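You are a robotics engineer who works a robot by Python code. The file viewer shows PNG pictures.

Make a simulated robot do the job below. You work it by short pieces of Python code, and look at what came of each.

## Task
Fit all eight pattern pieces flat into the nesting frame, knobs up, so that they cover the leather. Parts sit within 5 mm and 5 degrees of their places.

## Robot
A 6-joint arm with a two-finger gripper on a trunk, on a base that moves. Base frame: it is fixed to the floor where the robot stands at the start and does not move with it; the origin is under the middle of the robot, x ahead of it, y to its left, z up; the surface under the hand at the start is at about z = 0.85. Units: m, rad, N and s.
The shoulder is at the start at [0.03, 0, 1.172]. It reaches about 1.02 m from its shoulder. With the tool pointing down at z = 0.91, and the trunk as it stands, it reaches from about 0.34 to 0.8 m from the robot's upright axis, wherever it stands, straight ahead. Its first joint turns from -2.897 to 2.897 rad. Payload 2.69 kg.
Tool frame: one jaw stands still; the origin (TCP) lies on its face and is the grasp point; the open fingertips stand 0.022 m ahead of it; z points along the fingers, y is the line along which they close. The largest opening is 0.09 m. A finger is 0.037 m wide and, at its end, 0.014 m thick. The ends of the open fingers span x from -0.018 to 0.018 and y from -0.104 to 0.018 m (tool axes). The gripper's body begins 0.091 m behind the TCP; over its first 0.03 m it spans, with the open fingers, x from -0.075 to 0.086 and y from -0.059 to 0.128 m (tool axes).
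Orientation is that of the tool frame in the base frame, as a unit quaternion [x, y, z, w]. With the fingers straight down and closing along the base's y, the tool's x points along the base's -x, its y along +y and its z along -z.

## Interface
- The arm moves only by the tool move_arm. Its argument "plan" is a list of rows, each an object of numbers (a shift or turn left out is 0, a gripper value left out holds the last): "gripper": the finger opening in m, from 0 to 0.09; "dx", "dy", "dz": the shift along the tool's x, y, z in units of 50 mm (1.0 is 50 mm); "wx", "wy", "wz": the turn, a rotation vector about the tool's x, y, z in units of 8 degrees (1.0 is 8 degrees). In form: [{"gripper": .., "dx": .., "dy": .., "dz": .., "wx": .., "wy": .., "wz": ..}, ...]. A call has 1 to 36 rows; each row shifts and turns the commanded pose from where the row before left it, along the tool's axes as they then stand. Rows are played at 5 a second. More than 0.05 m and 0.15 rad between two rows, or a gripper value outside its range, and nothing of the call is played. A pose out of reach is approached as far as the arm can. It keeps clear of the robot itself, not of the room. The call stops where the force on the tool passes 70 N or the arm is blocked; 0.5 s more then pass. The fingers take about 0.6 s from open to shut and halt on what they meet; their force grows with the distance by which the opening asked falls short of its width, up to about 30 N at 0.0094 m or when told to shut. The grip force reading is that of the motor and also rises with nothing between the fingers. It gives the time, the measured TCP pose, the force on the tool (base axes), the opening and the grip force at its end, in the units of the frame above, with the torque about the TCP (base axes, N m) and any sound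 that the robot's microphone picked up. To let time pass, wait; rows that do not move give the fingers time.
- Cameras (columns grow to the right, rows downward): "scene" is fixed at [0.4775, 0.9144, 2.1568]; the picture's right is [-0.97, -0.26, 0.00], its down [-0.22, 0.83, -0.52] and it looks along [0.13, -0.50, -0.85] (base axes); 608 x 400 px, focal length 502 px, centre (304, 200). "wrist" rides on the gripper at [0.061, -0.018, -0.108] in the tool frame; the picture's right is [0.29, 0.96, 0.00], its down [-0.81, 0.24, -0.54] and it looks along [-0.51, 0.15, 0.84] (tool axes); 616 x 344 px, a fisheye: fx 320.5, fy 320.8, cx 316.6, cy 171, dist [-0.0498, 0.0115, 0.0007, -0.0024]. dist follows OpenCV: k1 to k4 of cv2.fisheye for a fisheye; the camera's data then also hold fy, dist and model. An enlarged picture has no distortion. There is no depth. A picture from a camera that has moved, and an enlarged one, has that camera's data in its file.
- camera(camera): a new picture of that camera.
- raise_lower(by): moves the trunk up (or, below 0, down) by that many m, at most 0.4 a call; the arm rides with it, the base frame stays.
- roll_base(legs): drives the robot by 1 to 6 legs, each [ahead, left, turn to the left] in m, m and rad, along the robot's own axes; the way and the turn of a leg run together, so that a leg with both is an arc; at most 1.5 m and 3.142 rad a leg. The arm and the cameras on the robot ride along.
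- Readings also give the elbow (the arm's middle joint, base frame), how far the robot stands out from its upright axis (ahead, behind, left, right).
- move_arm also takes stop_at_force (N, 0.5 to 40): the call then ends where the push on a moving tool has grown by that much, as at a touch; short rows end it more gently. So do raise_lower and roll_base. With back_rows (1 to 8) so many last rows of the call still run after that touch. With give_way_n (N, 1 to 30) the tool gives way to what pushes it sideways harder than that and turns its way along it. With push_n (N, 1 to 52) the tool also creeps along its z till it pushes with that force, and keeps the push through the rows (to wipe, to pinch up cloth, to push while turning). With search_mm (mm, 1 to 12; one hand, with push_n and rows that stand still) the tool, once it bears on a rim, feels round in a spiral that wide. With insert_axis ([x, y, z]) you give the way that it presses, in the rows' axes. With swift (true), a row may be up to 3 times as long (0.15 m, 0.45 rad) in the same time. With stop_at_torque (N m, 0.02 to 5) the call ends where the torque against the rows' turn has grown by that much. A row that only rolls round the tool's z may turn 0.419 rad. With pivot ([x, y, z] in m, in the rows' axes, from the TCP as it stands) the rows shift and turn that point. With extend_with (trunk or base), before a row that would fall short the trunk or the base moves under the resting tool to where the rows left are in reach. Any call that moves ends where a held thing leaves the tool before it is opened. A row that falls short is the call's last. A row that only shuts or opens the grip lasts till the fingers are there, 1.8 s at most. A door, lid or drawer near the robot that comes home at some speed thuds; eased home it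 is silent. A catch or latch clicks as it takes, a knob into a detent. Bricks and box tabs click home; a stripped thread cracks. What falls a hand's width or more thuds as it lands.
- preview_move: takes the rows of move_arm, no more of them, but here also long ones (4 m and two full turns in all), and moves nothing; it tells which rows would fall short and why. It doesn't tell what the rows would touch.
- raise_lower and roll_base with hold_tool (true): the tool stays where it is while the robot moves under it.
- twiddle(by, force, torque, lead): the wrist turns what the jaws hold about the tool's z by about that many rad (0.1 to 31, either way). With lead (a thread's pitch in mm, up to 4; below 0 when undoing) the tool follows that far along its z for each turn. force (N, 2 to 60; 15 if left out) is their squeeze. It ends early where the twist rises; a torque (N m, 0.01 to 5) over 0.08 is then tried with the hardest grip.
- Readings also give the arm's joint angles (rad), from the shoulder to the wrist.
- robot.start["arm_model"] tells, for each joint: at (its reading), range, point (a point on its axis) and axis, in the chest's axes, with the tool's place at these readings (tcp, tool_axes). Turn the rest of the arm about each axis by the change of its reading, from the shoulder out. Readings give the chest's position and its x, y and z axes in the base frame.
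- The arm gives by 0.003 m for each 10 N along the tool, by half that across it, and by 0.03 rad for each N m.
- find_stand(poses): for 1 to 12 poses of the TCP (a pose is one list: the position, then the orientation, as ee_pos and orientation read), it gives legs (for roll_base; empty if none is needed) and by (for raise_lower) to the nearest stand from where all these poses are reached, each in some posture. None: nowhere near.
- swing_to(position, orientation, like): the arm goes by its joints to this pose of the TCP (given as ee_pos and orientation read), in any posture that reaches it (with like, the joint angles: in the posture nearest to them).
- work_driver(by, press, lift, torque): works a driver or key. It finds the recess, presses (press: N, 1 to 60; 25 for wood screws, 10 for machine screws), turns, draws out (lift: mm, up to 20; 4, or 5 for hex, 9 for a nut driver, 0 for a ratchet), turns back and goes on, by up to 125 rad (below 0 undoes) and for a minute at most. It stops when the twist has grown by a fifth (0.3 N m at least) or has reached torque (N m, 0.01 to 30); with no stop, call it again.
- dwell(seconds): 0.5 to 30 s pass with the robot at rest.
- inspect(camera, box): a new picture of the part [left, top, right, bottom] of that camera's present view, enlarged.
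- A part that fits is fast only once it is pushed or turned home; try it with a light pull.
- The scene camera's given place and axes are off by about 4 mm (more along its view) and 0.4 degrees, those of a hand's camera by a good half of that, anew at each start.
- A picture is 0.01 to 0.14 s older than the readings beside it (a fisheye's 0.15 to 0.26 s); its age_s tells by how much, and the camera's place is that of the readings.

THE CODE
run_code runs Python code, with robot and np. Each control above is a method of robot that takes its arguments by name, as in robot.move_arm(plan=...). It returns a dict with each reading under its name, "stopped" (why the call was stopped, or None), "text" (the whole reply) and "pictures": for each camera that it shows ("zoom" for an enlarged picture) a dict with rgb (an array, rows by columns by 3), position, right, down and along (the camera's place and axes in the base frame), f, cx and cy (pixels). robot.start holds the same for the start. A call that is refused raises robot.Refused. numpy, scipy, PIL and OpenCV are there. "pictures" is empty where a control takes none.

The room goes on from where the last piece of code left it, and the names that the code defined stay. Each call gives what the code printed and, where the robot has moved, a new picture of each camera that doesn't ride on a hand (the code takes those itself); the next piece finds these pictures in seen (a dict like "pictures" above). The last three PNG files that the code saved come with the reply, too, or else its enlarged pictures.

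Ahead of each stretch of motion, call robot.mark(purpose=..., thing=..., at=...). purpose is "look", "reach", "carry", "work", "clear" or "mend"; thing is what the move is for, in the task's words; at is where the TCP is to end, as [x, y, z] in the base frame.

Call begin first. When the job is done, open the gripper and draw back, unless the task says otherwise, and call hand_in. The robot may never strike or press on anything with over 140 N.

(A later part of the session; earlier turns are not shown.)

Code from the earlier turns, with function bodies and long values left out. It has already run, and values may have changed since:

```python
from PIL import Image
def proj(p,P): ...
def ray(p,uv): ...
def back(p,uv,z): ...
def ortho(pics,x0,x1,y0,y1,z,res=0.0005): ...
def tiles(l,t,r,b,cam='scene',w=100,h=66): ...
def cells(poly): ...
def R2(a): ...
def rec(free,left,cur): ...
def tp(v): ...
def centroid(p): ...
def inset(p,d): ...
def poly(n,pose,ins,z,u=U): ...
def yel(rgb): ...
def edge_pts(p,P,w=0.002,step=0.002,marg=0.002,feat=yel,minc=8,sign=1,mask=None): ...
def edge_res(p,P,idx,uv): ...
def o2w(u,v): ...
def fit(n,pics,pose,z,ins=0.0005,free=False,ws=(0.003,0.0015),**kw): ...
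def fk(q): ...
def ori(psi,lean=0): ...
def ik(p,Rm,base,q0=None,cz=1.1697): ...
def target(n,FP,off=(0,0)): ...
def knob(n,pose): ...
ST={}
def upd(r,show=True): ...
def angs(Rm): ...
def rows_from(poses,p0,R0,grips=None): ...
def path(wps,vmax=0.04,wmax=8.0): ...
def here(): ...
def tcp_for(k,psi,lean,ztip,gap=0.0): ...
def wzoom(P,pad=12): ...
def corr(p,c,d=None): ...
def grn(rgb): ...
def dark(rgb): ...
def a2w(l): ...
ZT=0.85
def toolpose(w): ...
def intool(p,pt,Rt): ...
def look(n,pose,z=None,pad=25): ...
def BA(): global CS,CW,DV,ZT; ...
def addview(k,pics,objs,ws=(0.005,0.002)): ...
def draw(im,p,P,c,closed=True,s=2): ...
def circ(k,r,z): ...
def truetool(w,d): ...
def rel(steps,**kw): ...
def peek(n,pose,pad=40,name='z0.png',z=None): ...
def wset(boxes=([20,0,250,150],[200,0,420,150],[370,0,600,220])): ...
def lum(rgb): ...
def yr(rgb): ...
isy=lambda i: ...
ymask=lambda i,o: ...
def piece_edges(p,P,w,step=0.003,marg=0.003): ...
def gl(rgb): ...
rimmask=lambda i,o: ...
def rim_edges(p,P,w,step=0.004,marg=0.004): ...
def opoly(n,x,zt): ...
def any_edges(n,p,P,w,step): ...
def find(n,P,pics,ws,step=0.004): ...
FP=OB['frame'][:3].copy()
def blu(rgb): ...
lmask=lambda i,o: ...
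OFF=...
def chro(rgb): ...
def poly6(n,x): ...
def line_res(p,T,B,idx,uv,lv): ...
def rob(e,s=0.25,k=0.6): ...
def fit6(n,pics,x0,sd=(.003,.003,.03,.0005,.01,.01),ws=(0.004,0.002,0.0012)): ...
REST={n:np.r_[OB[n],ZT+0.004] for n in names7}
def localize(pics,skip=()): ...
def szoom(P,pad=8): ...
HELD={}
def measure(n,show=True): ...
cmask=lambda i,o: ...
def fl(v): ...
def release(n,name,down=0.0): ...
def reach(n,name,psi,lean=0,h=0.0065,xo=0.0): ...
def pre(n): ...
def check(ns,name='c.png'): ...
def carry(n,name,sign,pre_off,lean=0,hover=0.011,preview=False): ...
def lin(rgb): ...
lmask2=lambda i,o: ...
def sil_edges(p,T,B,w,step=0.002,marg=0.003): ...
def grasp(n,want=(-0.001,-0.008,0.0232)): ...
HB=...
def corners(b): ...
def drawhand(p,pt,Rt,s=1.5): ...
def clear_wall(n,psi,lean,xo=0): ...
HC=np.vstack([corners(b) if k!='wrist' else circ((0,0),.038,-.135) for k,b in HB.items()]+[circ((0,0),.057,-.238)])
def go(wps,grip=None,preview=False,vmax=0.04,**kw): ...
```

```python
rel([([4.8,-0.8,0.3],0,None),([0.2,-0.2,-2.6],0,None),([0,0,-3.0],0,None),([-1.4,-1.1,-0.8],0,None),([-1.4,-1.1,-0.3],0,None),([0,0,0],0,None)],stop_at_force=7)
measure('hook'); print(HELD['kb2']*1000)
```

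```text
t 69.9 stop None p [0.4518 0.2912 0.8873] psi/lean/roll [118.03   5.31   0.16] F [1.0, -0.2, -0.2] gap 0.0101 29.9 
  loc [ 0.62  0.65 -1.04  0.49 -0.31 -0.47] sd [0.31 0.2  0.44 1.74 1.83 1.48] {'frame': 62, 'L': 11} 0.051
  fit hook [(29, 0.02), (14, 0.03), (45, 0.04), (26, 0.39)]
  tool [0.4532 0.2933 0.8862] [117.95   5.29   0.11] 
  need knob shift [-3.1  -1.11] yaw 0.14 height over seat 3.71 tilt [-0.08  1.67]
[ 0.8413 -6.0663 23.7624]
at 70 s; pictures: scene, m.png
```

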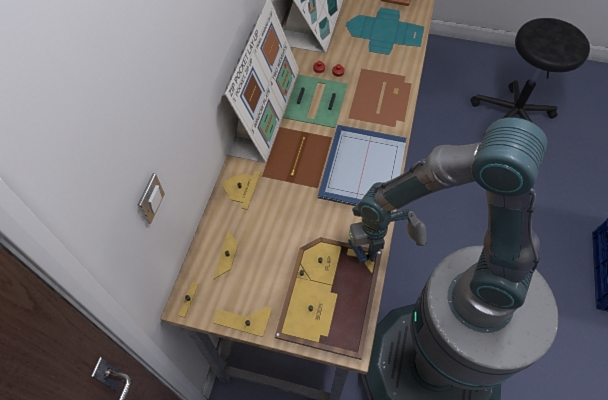

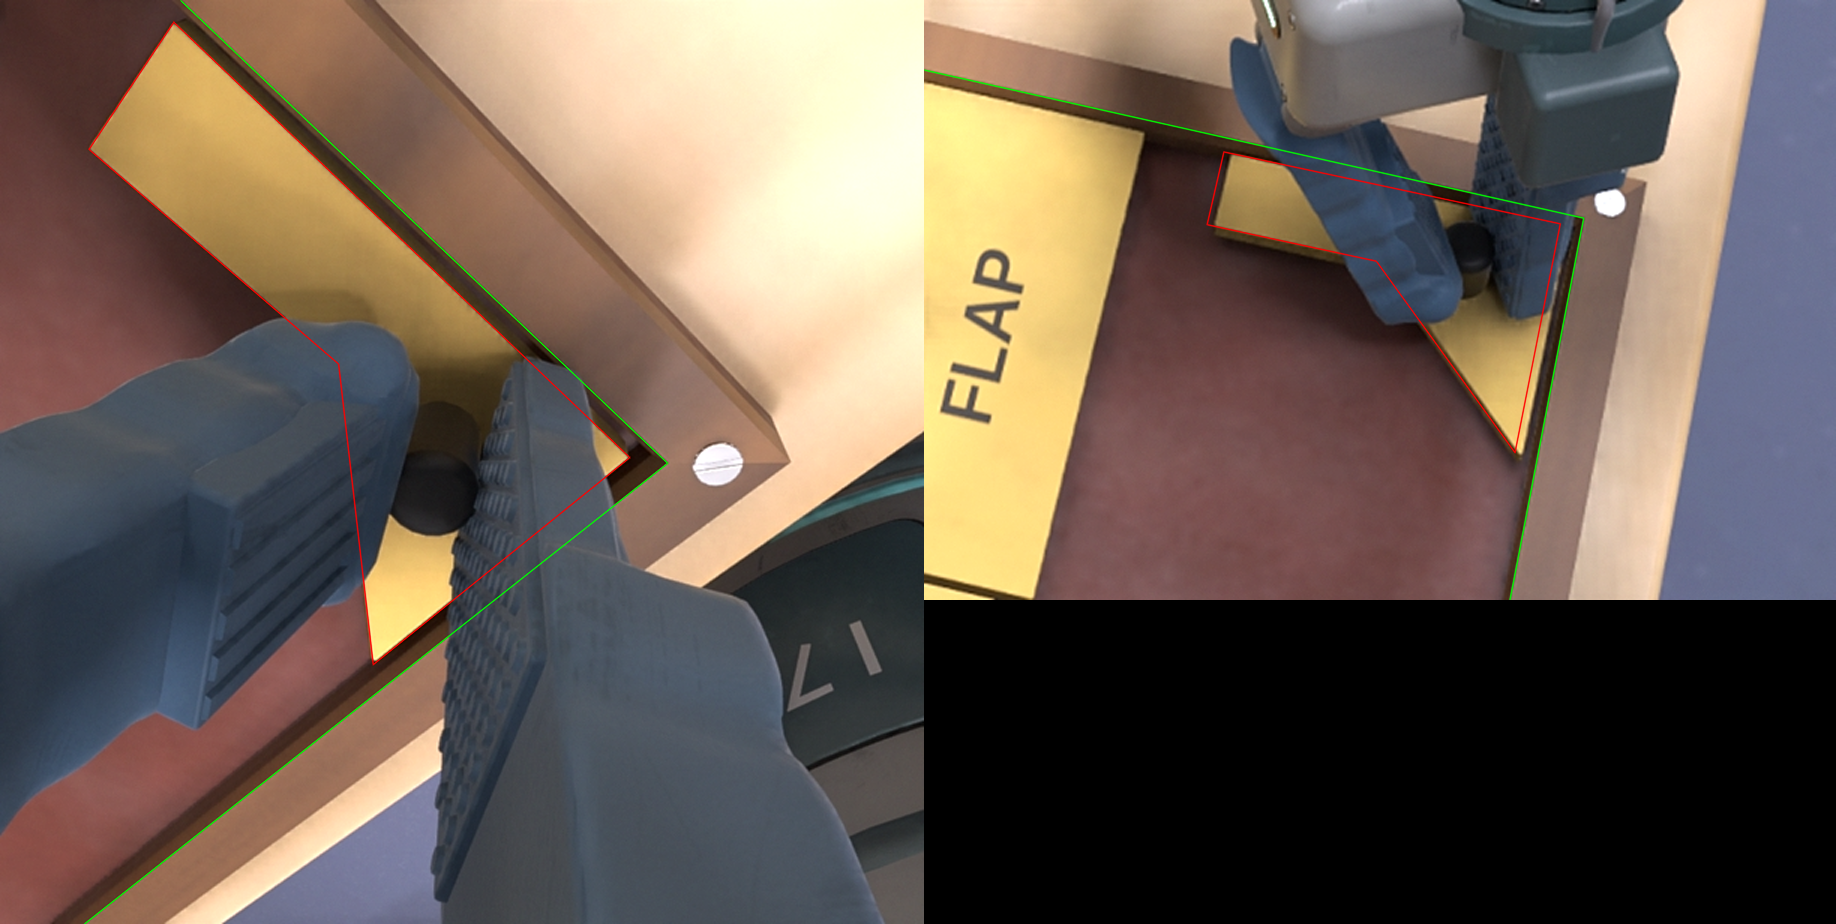

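```python
def sfit(n):
    x=fit6(n,[HELD['sz']],HELD['x'],sd=(.003,.003,.01,.00001,.0001,.0001)); tg=target(n,FP,OFF[n])
    print('  scene says: need',((knob(n,tg)-knob(n,x[:3]))*1000).round(2),'yaw',round((np.degrees(tg[2]-x[2])+180)%360-180,2))
sfit('hook')
rel([([-1.4,-1.0,-0.6],0.1,None),([-1.0,-0.6,-0.9],0,None)],stop_at_force=7)
measure('hook'); sfit('hook'); print(HELD['kb2']*1000)
```

```text
fit hook [(43, 0.1)]
  scene says: need [-1.22 -1.5 ] yaw 0.49
t 70.9 stop None p [0.4509 0.2907 0.8869] psi/lean/roll [118.33   5.17   0.39] F [3.0, 2.8, -0.6] gap 0.0101 30.6 
  loc [-1.17  0.49 -1.27  0.32  0.57 -0.85] sd [0.3  0.28 0.44 1.73 1.86 1.58] {'frame': 60, 'L': 10} 0.088
  fit hook [(28, 0.08), (14, 0.05), (45, 0.1), (43, 0.11)]
  tool [0.4502 0.2914 0.8852] [118.25   5.19   0.28] 
  need knob shift [0.19 0.48] yaw 0.08 height over seat 2.44 tilt [-0.15  0.92]
  fit hook [(43, 0.07)]
  scene says: need [0.42 0.37] yaw 0.1
[ 0.3867 -5.848  24.1363]
at 71 s; pictures: scene, m.png
```

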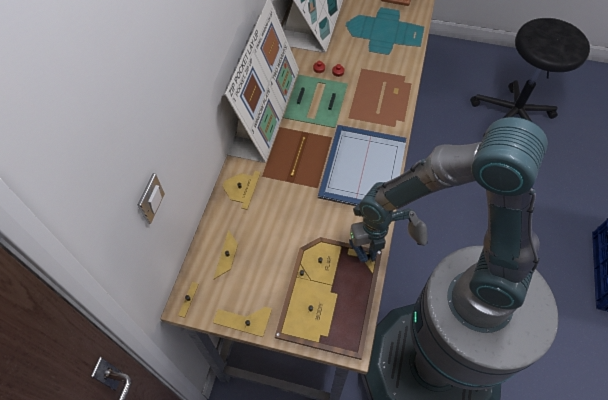

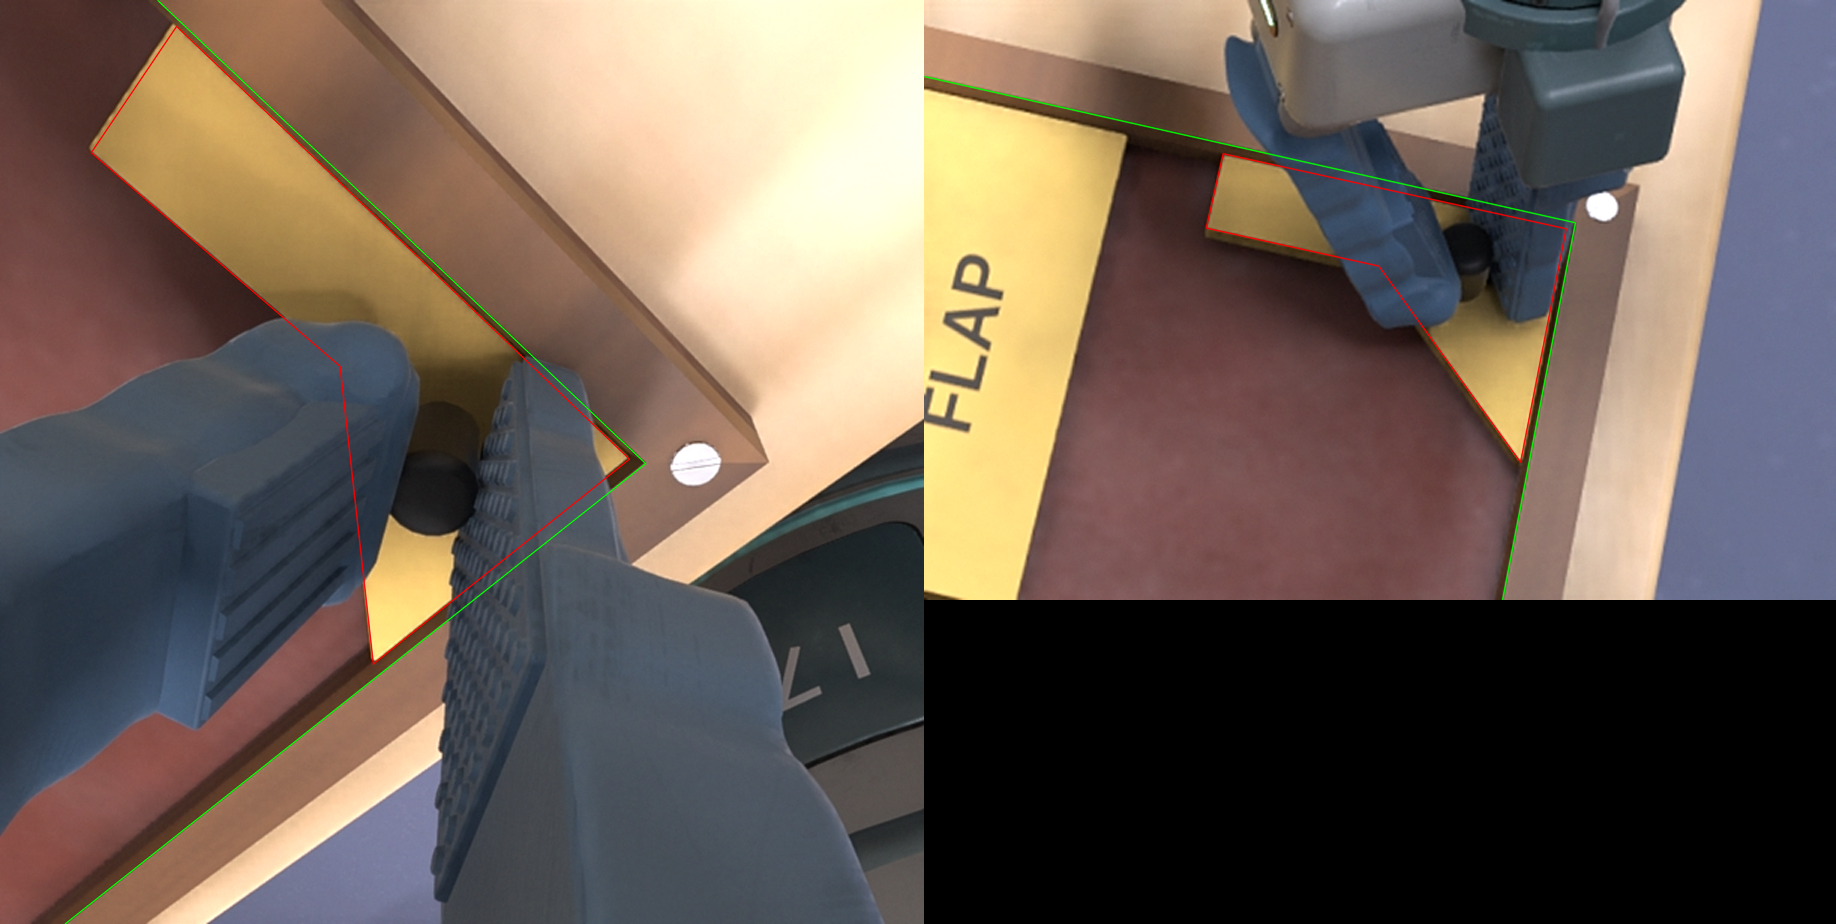

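```python
def release(n,name,down=0.0,back=2.5,up=1.0):
    ty=ST['R'][:,1]; p0=HELD['pt']
    end=p0+(ty*3+[0,0,24-down])/1000
    robot.mark(purpose='clear',thing=name,at=fl(end))
    st=([([0,0,-down],0,None)] if down else [])+[([0,0,0],0,0.022),(ty*back+[0,0,up],0,None),(ty*(3-back)+[0,0,8-up],0,None),([0,0,16],0,None)]
    rel(st); ST['p']=(ST['p']+end)/2
release('hook','small hook-shaped pattern piece',down=1.2,back=1.5,up=3.0)
reach('card','CARD POCKET pattern piece',32,lean=3,h=0.0025)
check(['tri','flap','body','hook'])
```

```text
t 72.5 stop None p [0.4477 0.2892 0.9091] psi/lean/roll [118.33   5.17   0.39] F [-0.4, -0.3, -1.1] gap 0.0216 0.1 
  rows 14 wall clearance 0.034
t 75.8 stop None p [0.8748 0.1622 0.8941] psi/lean/roll [31.95  2.71 -0.3 ] F [-0.1, -0.1, -1.1] gap 0.0262 0.0 
  loc [ 0.68  2.3  -0.77  1.33  2.52 -1.3 ] sd [0.1  0.14 0.24 0.79 1.3  0.45] {'card': 93, 'trap': 64, 'strip': 19, 'L': 48} 0.075
  fit card [(53, 0.19), (39, 0.05), (24, 0.06), (90, 0.06)]
  tool [0.8756 0.1643 0.8942] [31.77  2.62 -0.29] piece moved [ 0.16 -0.09  0.06] knob base in tool [ 0.7 -9.9 39.3]
tri off (u,v) mm [0.24 1.46] deg 0.01 pts [68 70 68]
flap off (u,v) mm [1.22 0.57] deg -0.14 pts [ 34 102 108 171  53  52]
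body off (u,v) mm [-0.17  1.19] deg 0.05 pts [239  85  16  16 212  24  29 188]
hook off (u,v) mm [ 1.47 -0.67] deg -0.22 pts [68 14 34 74 39]
at 76 s; pictures: scene, p.png, c.png
```

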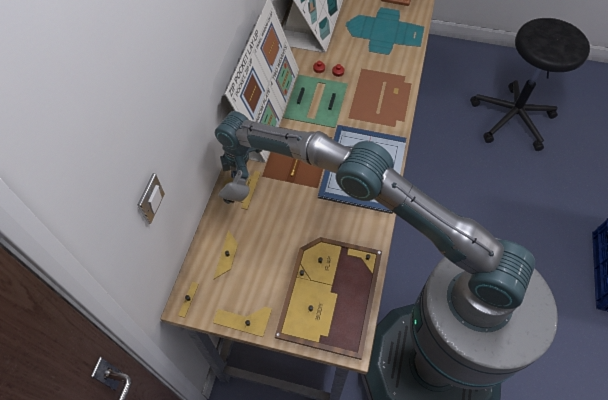

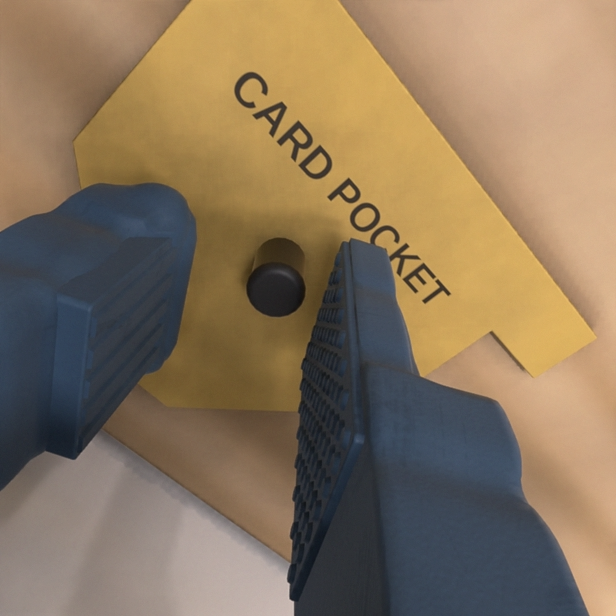

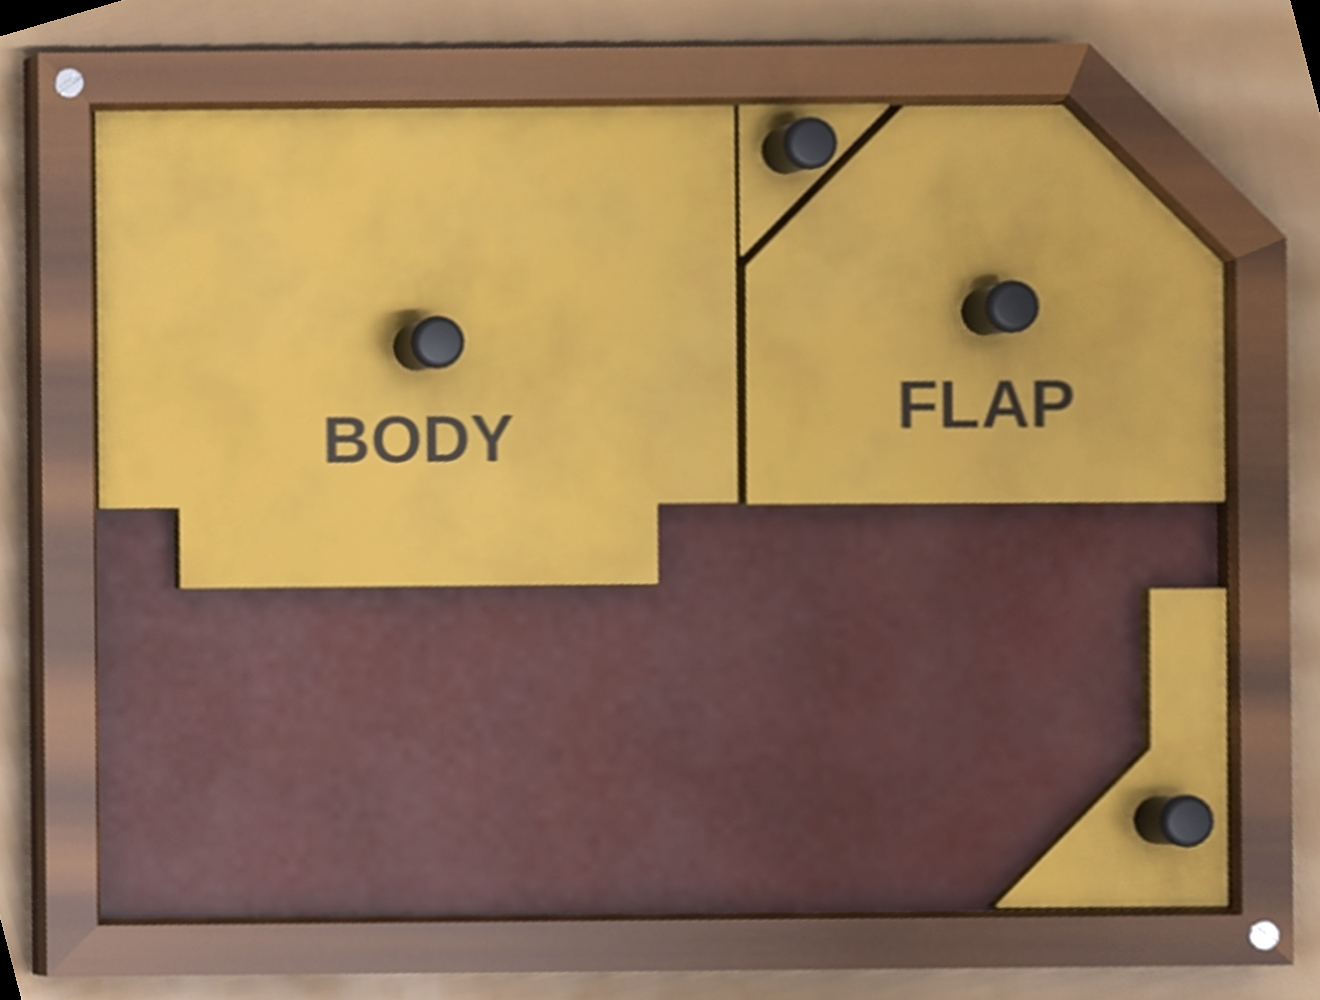

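```python
OFF['card']=(0.7,-0.3)
grasp('card',want=(0.0,-0.008,0.0234))
carry('card','CARD POCKET pattern piece',-1,(0.3,1.5),lean=2.7,hover=0.015)
measure('card'); sfit('card'); print(HELD['kb2']*1000, ST['r']['joint angles'])
```

```text
t 78.1 stop None p [0.8742 0.161  0.8772] psi/lean/roll [32.05  2.82 -0.26] F [0.8, -0.2, 0.2] gap 0.0198 0.1 
  loc [ 4.05  0.24 -1.57  1.65  0.81  0.31] sd [0.09 0.13 0.21 0.75 1.25 0.47] {'card': 93, 'strip': 23, 'trap': 50, 'L': 43} 0.065
  fit card [(52, 0.14), (40, 0.03), (25, 0.07), (85, 0.05)]
  tool [0.876  0.1623 0.8767] [31.94  2.77 -0.3 ] piece moved [ 0.1  -0.04  0.07] knob base in tool [-0.6 -7.8 22. ]
t 78.6 stop None p [0.8737 0.1619 0.8793] psi/lean/roll [32.06  2.85 -0.37] F [-0.1, -0.8, 1.3] gap 0.0115 29.9 
carry to [0.4936 0.3444 0.8799] -148.1287124047761
  rows 27 wall clearance 0.033
t 85.3 stop None p [0.491  0.3447 0.8944] psi/lean/roll [-147.95    2.79   -0.15] F [-0.1, -0.5, -0.6] gap 0.0115 29.1 
  loc [-0.61  1.12 -1.12 -0.27  0.6  -0.4 ] sd [0.27 0.31 0.25 1.66 1.87 1.44] {'frame': 73} 0.026
  fit card [(32, 0.09), (36, 0.08), (33, 0.04), (62, 0.06), (76, 0.09)]
  tool [0.4905 0.3451 0.8926] [-148.14    2.79   -0.13] 
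  need knob shift [ 1.58 -0.69] yaw 0.19 height over seat 12.47 tilt [1.68 0.9 ]
  fit card [(76, 0.06)]
  scene says: need [ 1.48 -0.66] yaw 0.1
[-0.9866 -6.4604 21.4038] [-0.017, 0.237, 0.0, 2.374, -0.052, 0.571, 2.641]
at 85 s; pictures: scene, p.png, m.png
```

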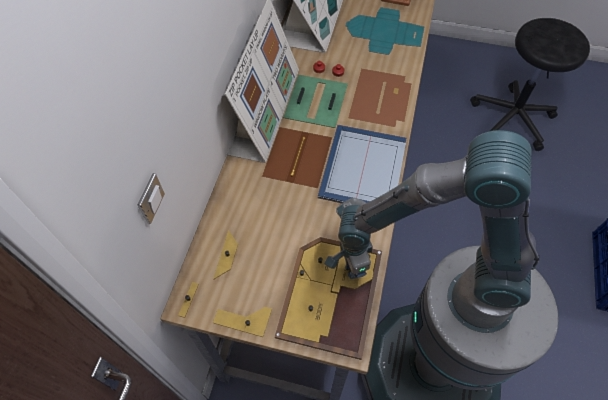

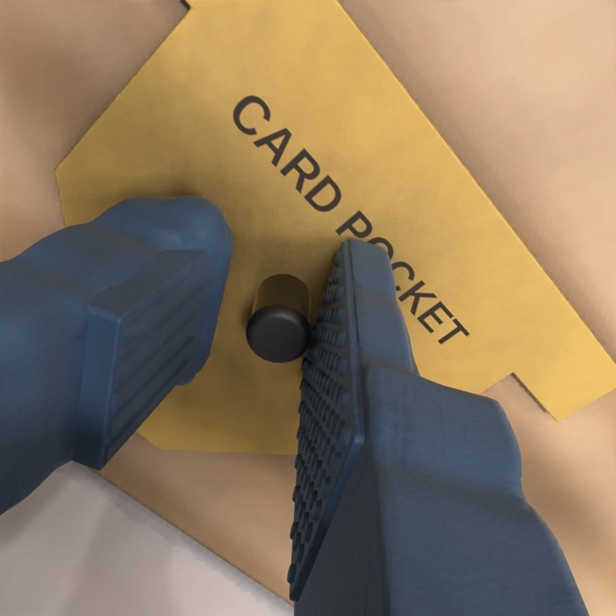

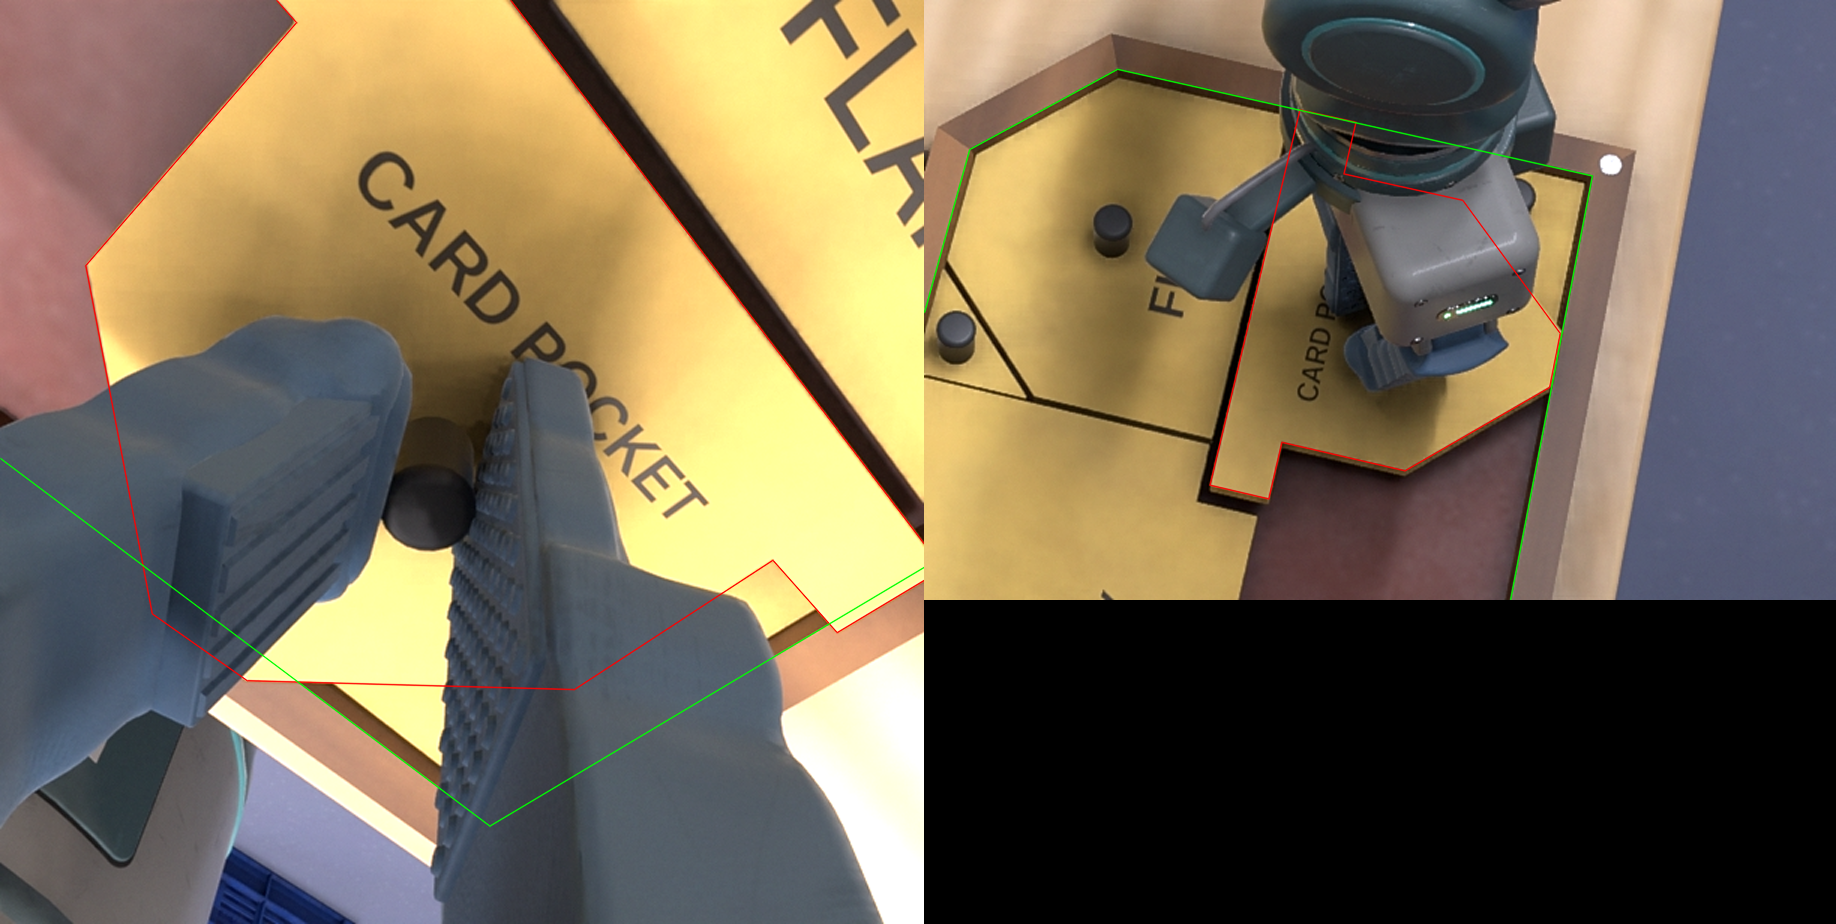

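```python
rel([([1.6,-0.6,-2.0],0.12,None),([0,0,-2.6],0,None),([0,0,-1.6],0,None)],stop_at_force=5)
measure('card',show=False); sfit('card')
Image.fromarray(HELD['sz']['rgb']).save('m.png')
```

```text
t 86.2 stop None p [0.4944 0.3433 0.8889] psi/lean/roll [-148.06    2.93   -0.23] F [-1.0, -0.1, -0.4] gap 0.0115 30.4 
  loc [ 0.61  0.51 -0.95 -0.8  -0.21 -1.15] sd [0.27 0.31 0.23 1.64 1.88 1.47] {'frame': 74} 0.02
  fit card [(35, 0.07), (35, 0.07), (28, 0.14), (59, 0.11), (76, 0.23)]
  tool [0.4932 0.3443 0.8879] [-148.08    2.86   -0.18] 
  need knob shift [-0.84 -0.07] yaw -0.09 height over seat 6.89 tilt [0.49 1.2 ]
  fit card [(77, 0.04)]
  scene says: need [-0.43 -0.13] yaw 0.25
at 86 s; pictures: scene, m.png
```

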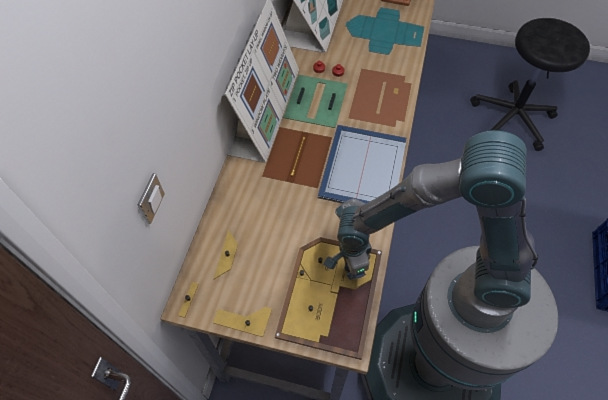

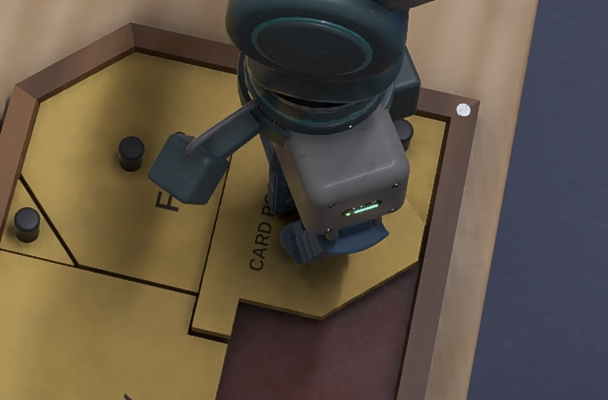

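```python
rel([([-0.4,0,-2.0],0.05,None),([0,0,-2.2],0,None),([0,0,-2.0],0,None)],stop_at_force=5)
measure('card'); sfit('card')
```

```text
t 87.6 stop stopped in row 3: the force on the tool changed by as much as was asked; the commanded pose now lies on the row's line, as far along as the tool got p [0.4944 0.3433 0.883 ] psi/lean/roll [-147.94    2.8    -0.63] F [0.2, 0.1, 0.1] gap 0.0115 30.1 
  loc [-0.1   0.08 -1.82 -0.77  0.24 -1.  ] sd [0.28 0.31 0.24 1.62 1.86 1.49] {'frame': 80} 0.034
  fit card [(35, 0.06), (36, 0.06), (39, 0.17), (69, 0.1), (77, 0.15)]
  tool [0.493  0.3443 0.8817] [-148.02    2.85   -0.52] 
  need knob shift [-0.79  0.32] yaw -0.1 height over seat 1.04 tilt [-0.1   0.09]
  fit card [(77, 0.04)]
  scene says: need [-0.53  0.41] yaw 0.05
at 88 s; pictures: scene, m.png
```

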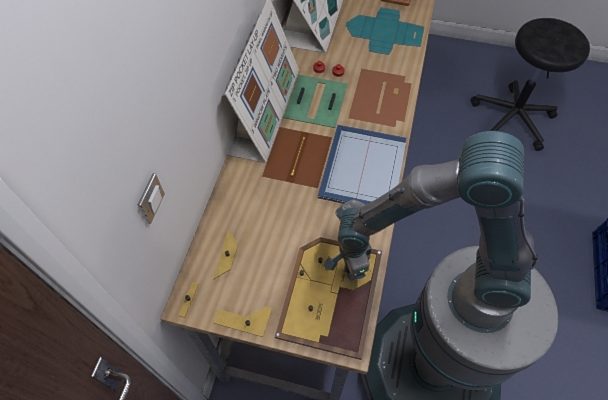

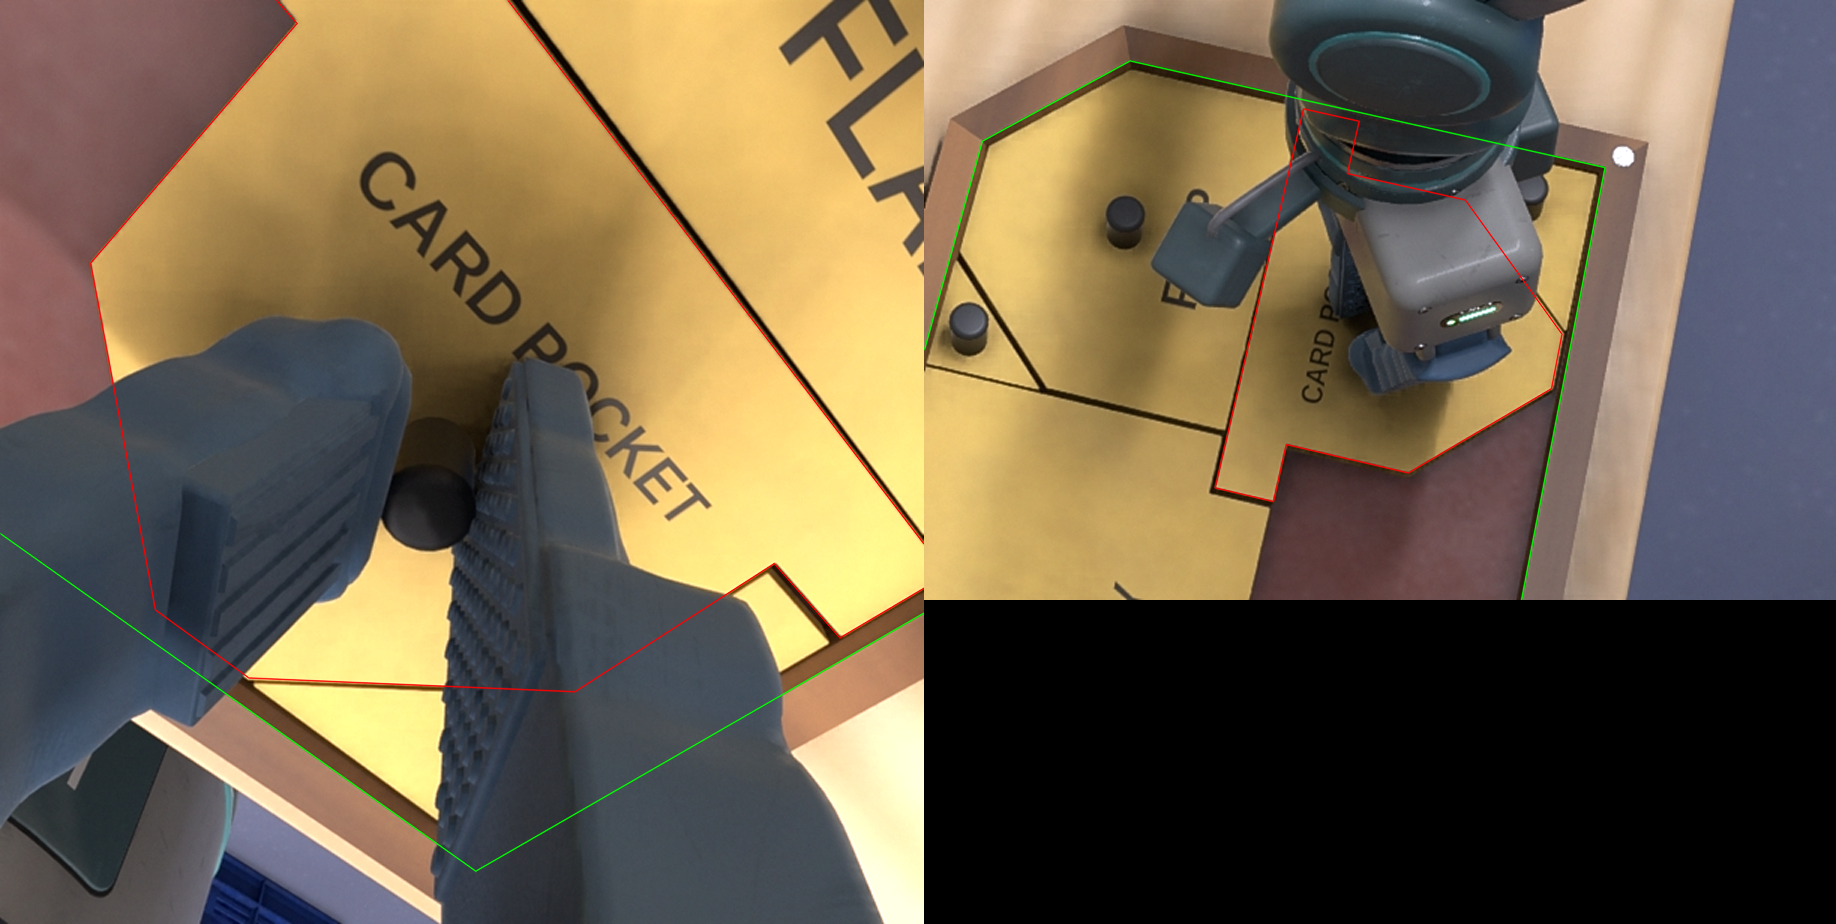

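```python
release('card','CARD POCKET pattern piece')
reach('trap','trapezoid pattern piece',-160,h=0.002)
check(['flap','body','hook','card'])
```

```text
t 89.1 stop None p [0.4976 0.3404 0.9059] psi/lean/roll [-147.94    2.88   -0.48] F [-0.4, 0.3, -0.7] gap 0.0215 0.1 
  rows 12 wall clearance 0.025
t 92.1 stop None p [0.8466 0.372  0.8975] psi/lean/roll [-159.96   -0.06    0.34] F [-0.3, 0.4, 0.0] gap 0.0261 0.0 
  loc [ 1.02  0.48  0.18  0.71  1.44 -0.68] sd [0.12 0.21 0.24 1.45 1.5  0.79] {'strip': 25, 'trap': 99, 'L': 50} 0.064
  fit trap [(50, 0.05), (23, 0.04), (36, 0.04), (80, 0.05)]
  tool [0.8471 0.3732 0.8964] [-160.16   -0.07    0.34] piece moved [-0.05 -0.01  0.03] knob base in tool [ -1.1 -11.4  41.7]
flap off (u,v) mm [1.24 0.71] deg -0.13 pts [ 34 102 108 174  54  52]
body off (u,v) mm [-0.15  1.17] deg 0.06 pts [239  85  16  16 212  23  30 188]
hook off (u,v) mm [ 1.6  -0.82] deg -0.29 pts [65 14 34 74 39]
card off (u,v) mm [1.3  0.23] deg -0.11 pts [211  28  30  72 104  20  80  36  16  14]
at 92 s; pictures: scene, p.png, c.png
```

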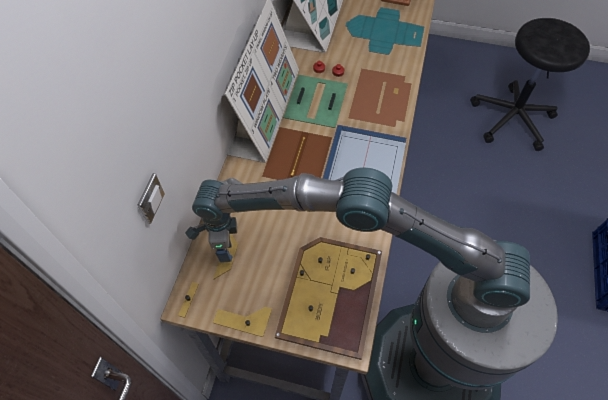

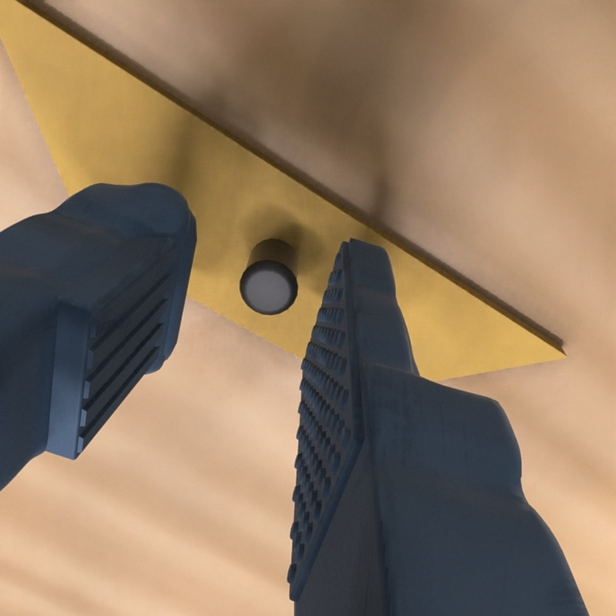

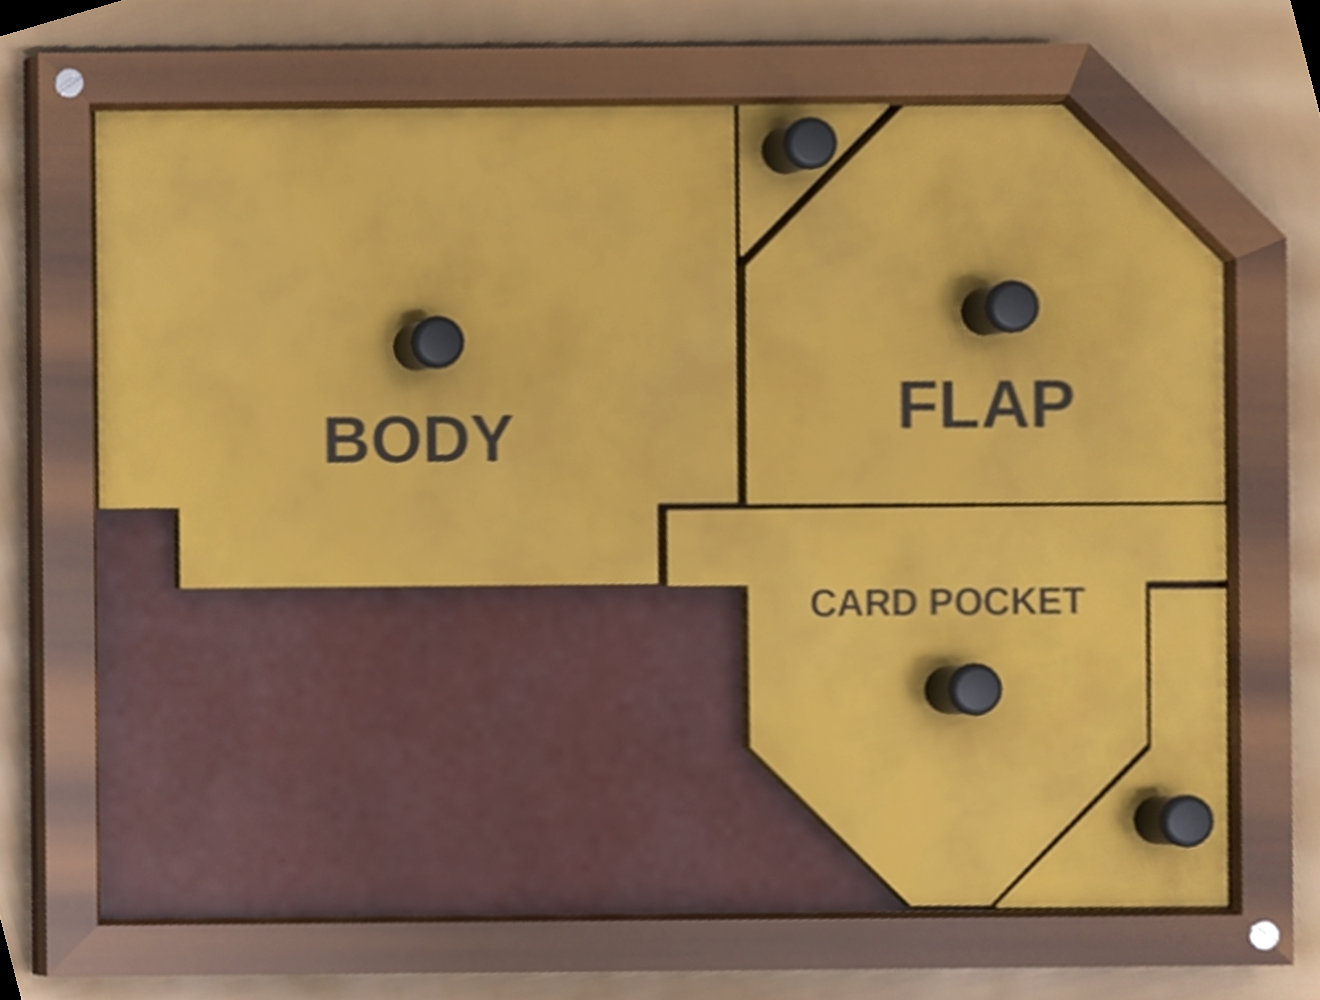

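```python
OFF['trap']=(1.2,-1.0)
grasp('trap',want=(0.001,-0.008,0.0236))
carry('trap','trapezoid pattern piece',1,(-4,3.5),lean=0,hover=0.015)
measure('trap'); sfit('trap'); print(HELD['kb2']*1000, ST['r']['joint angles'])
```

```text
t 93.5 stop None p [0.8434 0.3745 0.8794] psi/lean/roll [-159.96   -0.06    0.34] F [-0.4, 0.3, -0.1] gap 0.0197 0.1 
  loc [ 0.71  0.76 -1.28  0.14  0.13 -0.59] sd [0.12 0.21 0.23 1.41 1.56 0.86] {'strip': 19, 'trap': 84, 'L': 45} 0.041
  fit trap [(39, 0.04), (23, 0.03), (30, 0.03), (60, 0.04)]
  tool [0.8444 0.3758 0.8777] [-160.12    0.02    0.26] piece moved [-0.03 -0.06  0.03] knob base in tool [ 0.7 -8.1 23. ]
t 94.3 stop None p [0.8437 0.3744 0.8794] psi/lean/roll [-160.08    0.21    0.15] F [-0.7, -0.6, 0.3] gap 0.0109 30.1 
carry to [0.4546 0.4497 0.8809] 16.76430491823467
  rows 26 wall clearance 0.027
t 100.0 stop None p [0.4518 0.4483 0.8971] psi/lean/roll [16.68 -0.02  0.11] F [0.1, 0.4, 0.5] gap 0.0109 29.5 
  loc [-0.33  1.24 -0.25 -0.12  3.64 -2.35] sd [0.11 0.39 0.33 1.81 1.26 0.91] {'frame': 75, 'L': 17} 0.05
  fit trap [(24, 0.03), (25, 0.06), (34, 0.22), (61, 0.03), (13, 0.62)]
  tool [0.4513 0.4506 0.8988] [16.56 -0.27  0.1 ] 
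  need knob shift [-1.17 -8.59] yaw 0.35 height over seat 17.21 tilt [-2.26 -1.29]
  fit trap [(20, 0.07)]
  scene says: need [-2.24 -8.02] yaw 0.17
[-0.1465 -4.2663 22.8912] [-0.323, 0.169, 0.0, 2.463, -0.003, 0.508, 0.028]
at 100 s; pictures: scene, p.png, m.png
```

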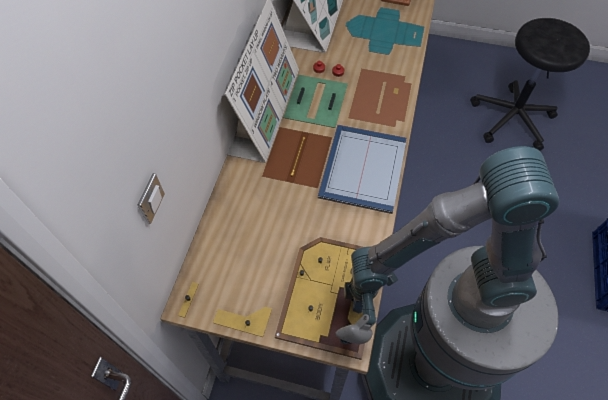

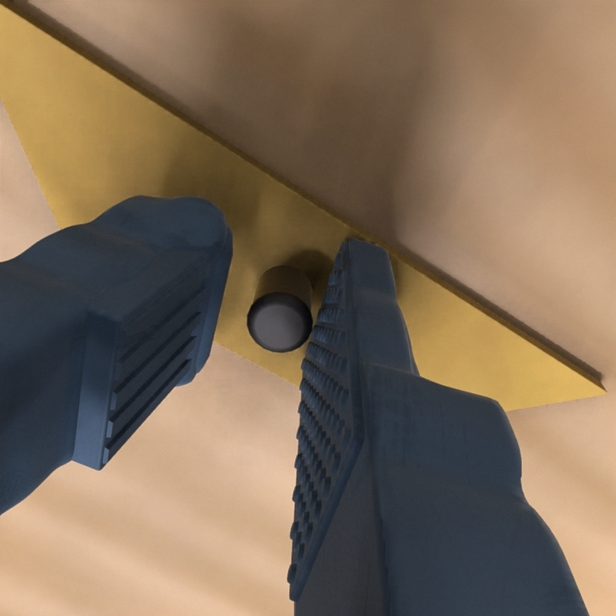

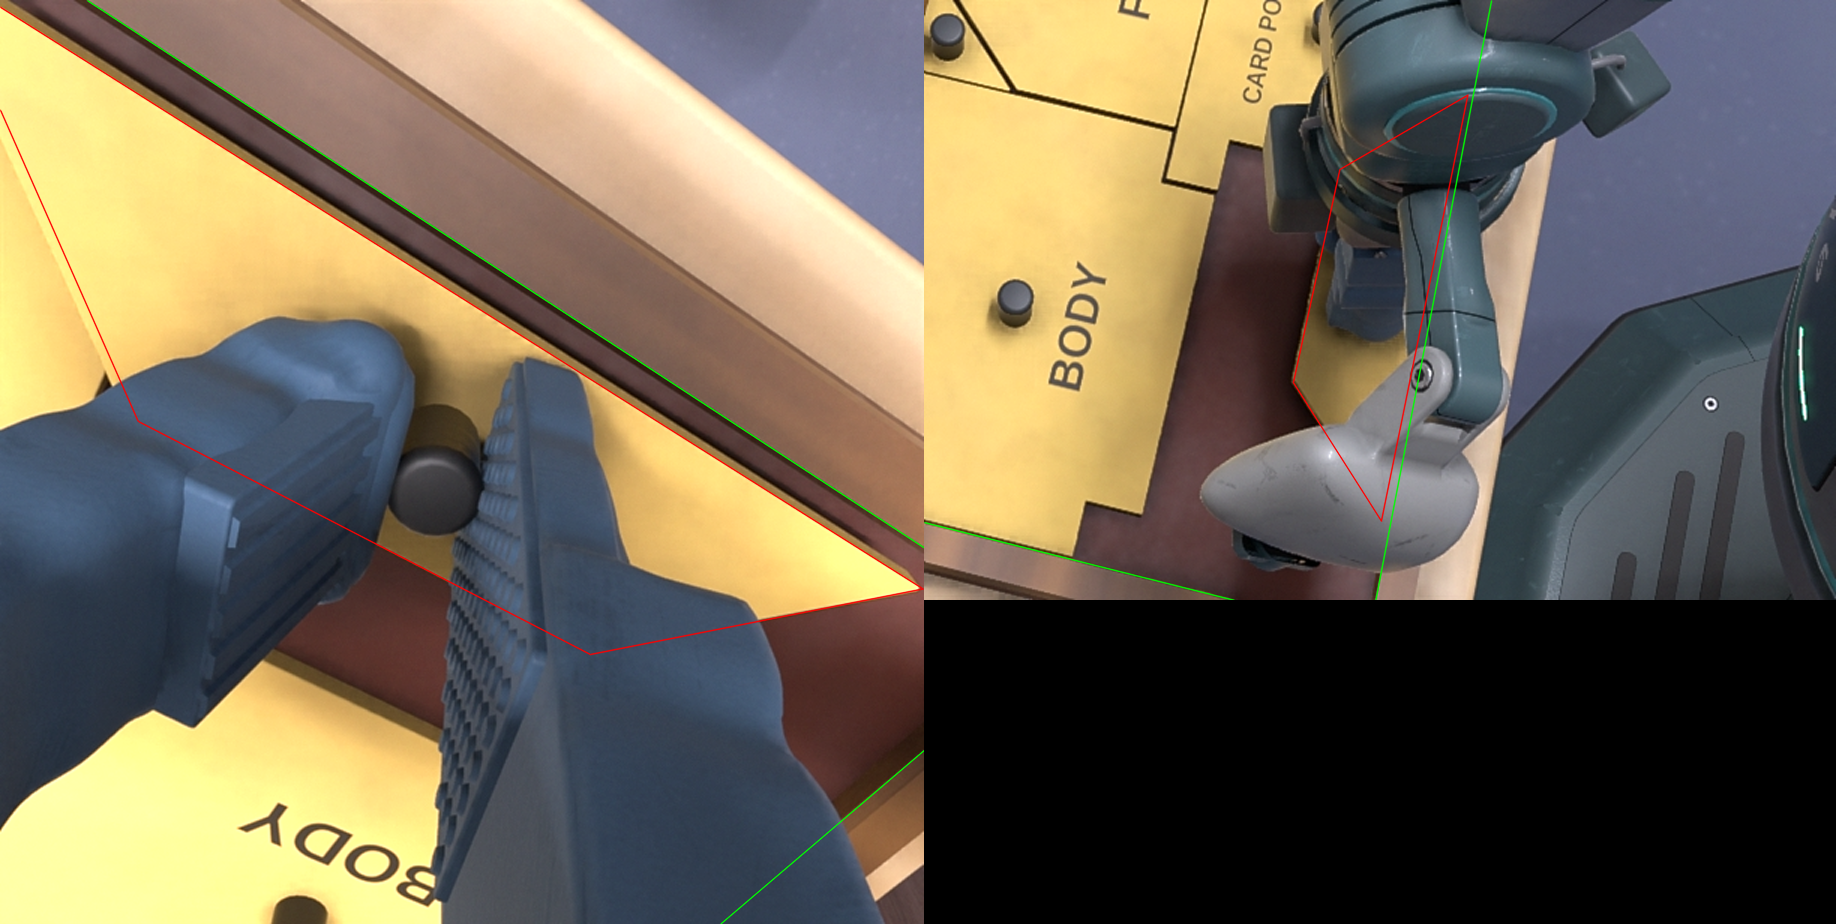

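```python
fit6.__defaults__=((.0005,.0005,.02,.0006,.012,.012),(0.003,0.0015,0.001))
measure('trap',show=False); print(HELD['kb2']*1000)
dk=HELD['dk']; dz=HELD['dz']
rel([([dk[0]+1.2,(dk[1]+3)*.7,-0.27*(dz-2)],HELD['dy'],None),([0,(dk[1]+3)*.3,-0.3*(dz-2)],0,None),([0,0,-0.28*(dz-2)],0,None),([-0.4,-0.8,-0.15*(dz-2)],0,None)],stop_at_force=5)
measure('trap'); sfit('trap'); print(HELD['kb2']*1000)
```

```text
loc [-0.32  1.23 -0.26 -0.11  3.61 -2.35] sd [0.1  0.39 0.33 1.81 1.26 0.89] {'frame': 80, 'L': 17} 0.05
  fit trap [(27, 0.02), (25, 0.06), (33, 0.21), (59, 0.04)]
  tool [0.4513 0.4506 0.8988] [16.56 -0.27  0.1 ] 
  need knob shift [-0.93 -5.97] yaw -0.16 height over seat 17.99 tilt [-0.22 -0.28]
[ 0.8385 -6.6973 22.1138]
t 101.5 stop stopped in row 4: the force on the tool changed by as much as was asked; the commanded pose now lies on the row's line, as far along as the tool got p [0.4529 0.4457 0.8836] psi/lean/roll [16.68 -0.    0.  ] F [0.6, 0.7, 0.6] gap 0.0109 29.3 
  loc [-0.57  1.76  0.94  0.44  1.41  0.55] sd [0.17 0.74 0.66 1.92 1.91 0.98] {'frame': 85, 'L': 12} 0.045
  fit trap [(41, 0.01), (25, 0.02), (34, 0.08), (68, 0.01), (7, 0.71)]
  tool [0.4523 0.4463 0.8857] [16.62 -0.1  -0.07] 
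  need knob shift [-1.91 -2.04] yaw -0.12 height over seat 4.92 tilt [ 0.29 -0.04]
  fit trap [(21, 0.05)]
  scene says: need [-2.96 -4.52] yaw -0.14
[ 0.8314 -6.3518 22.053 ]
at 102 s; pictures: scene, m.png
```

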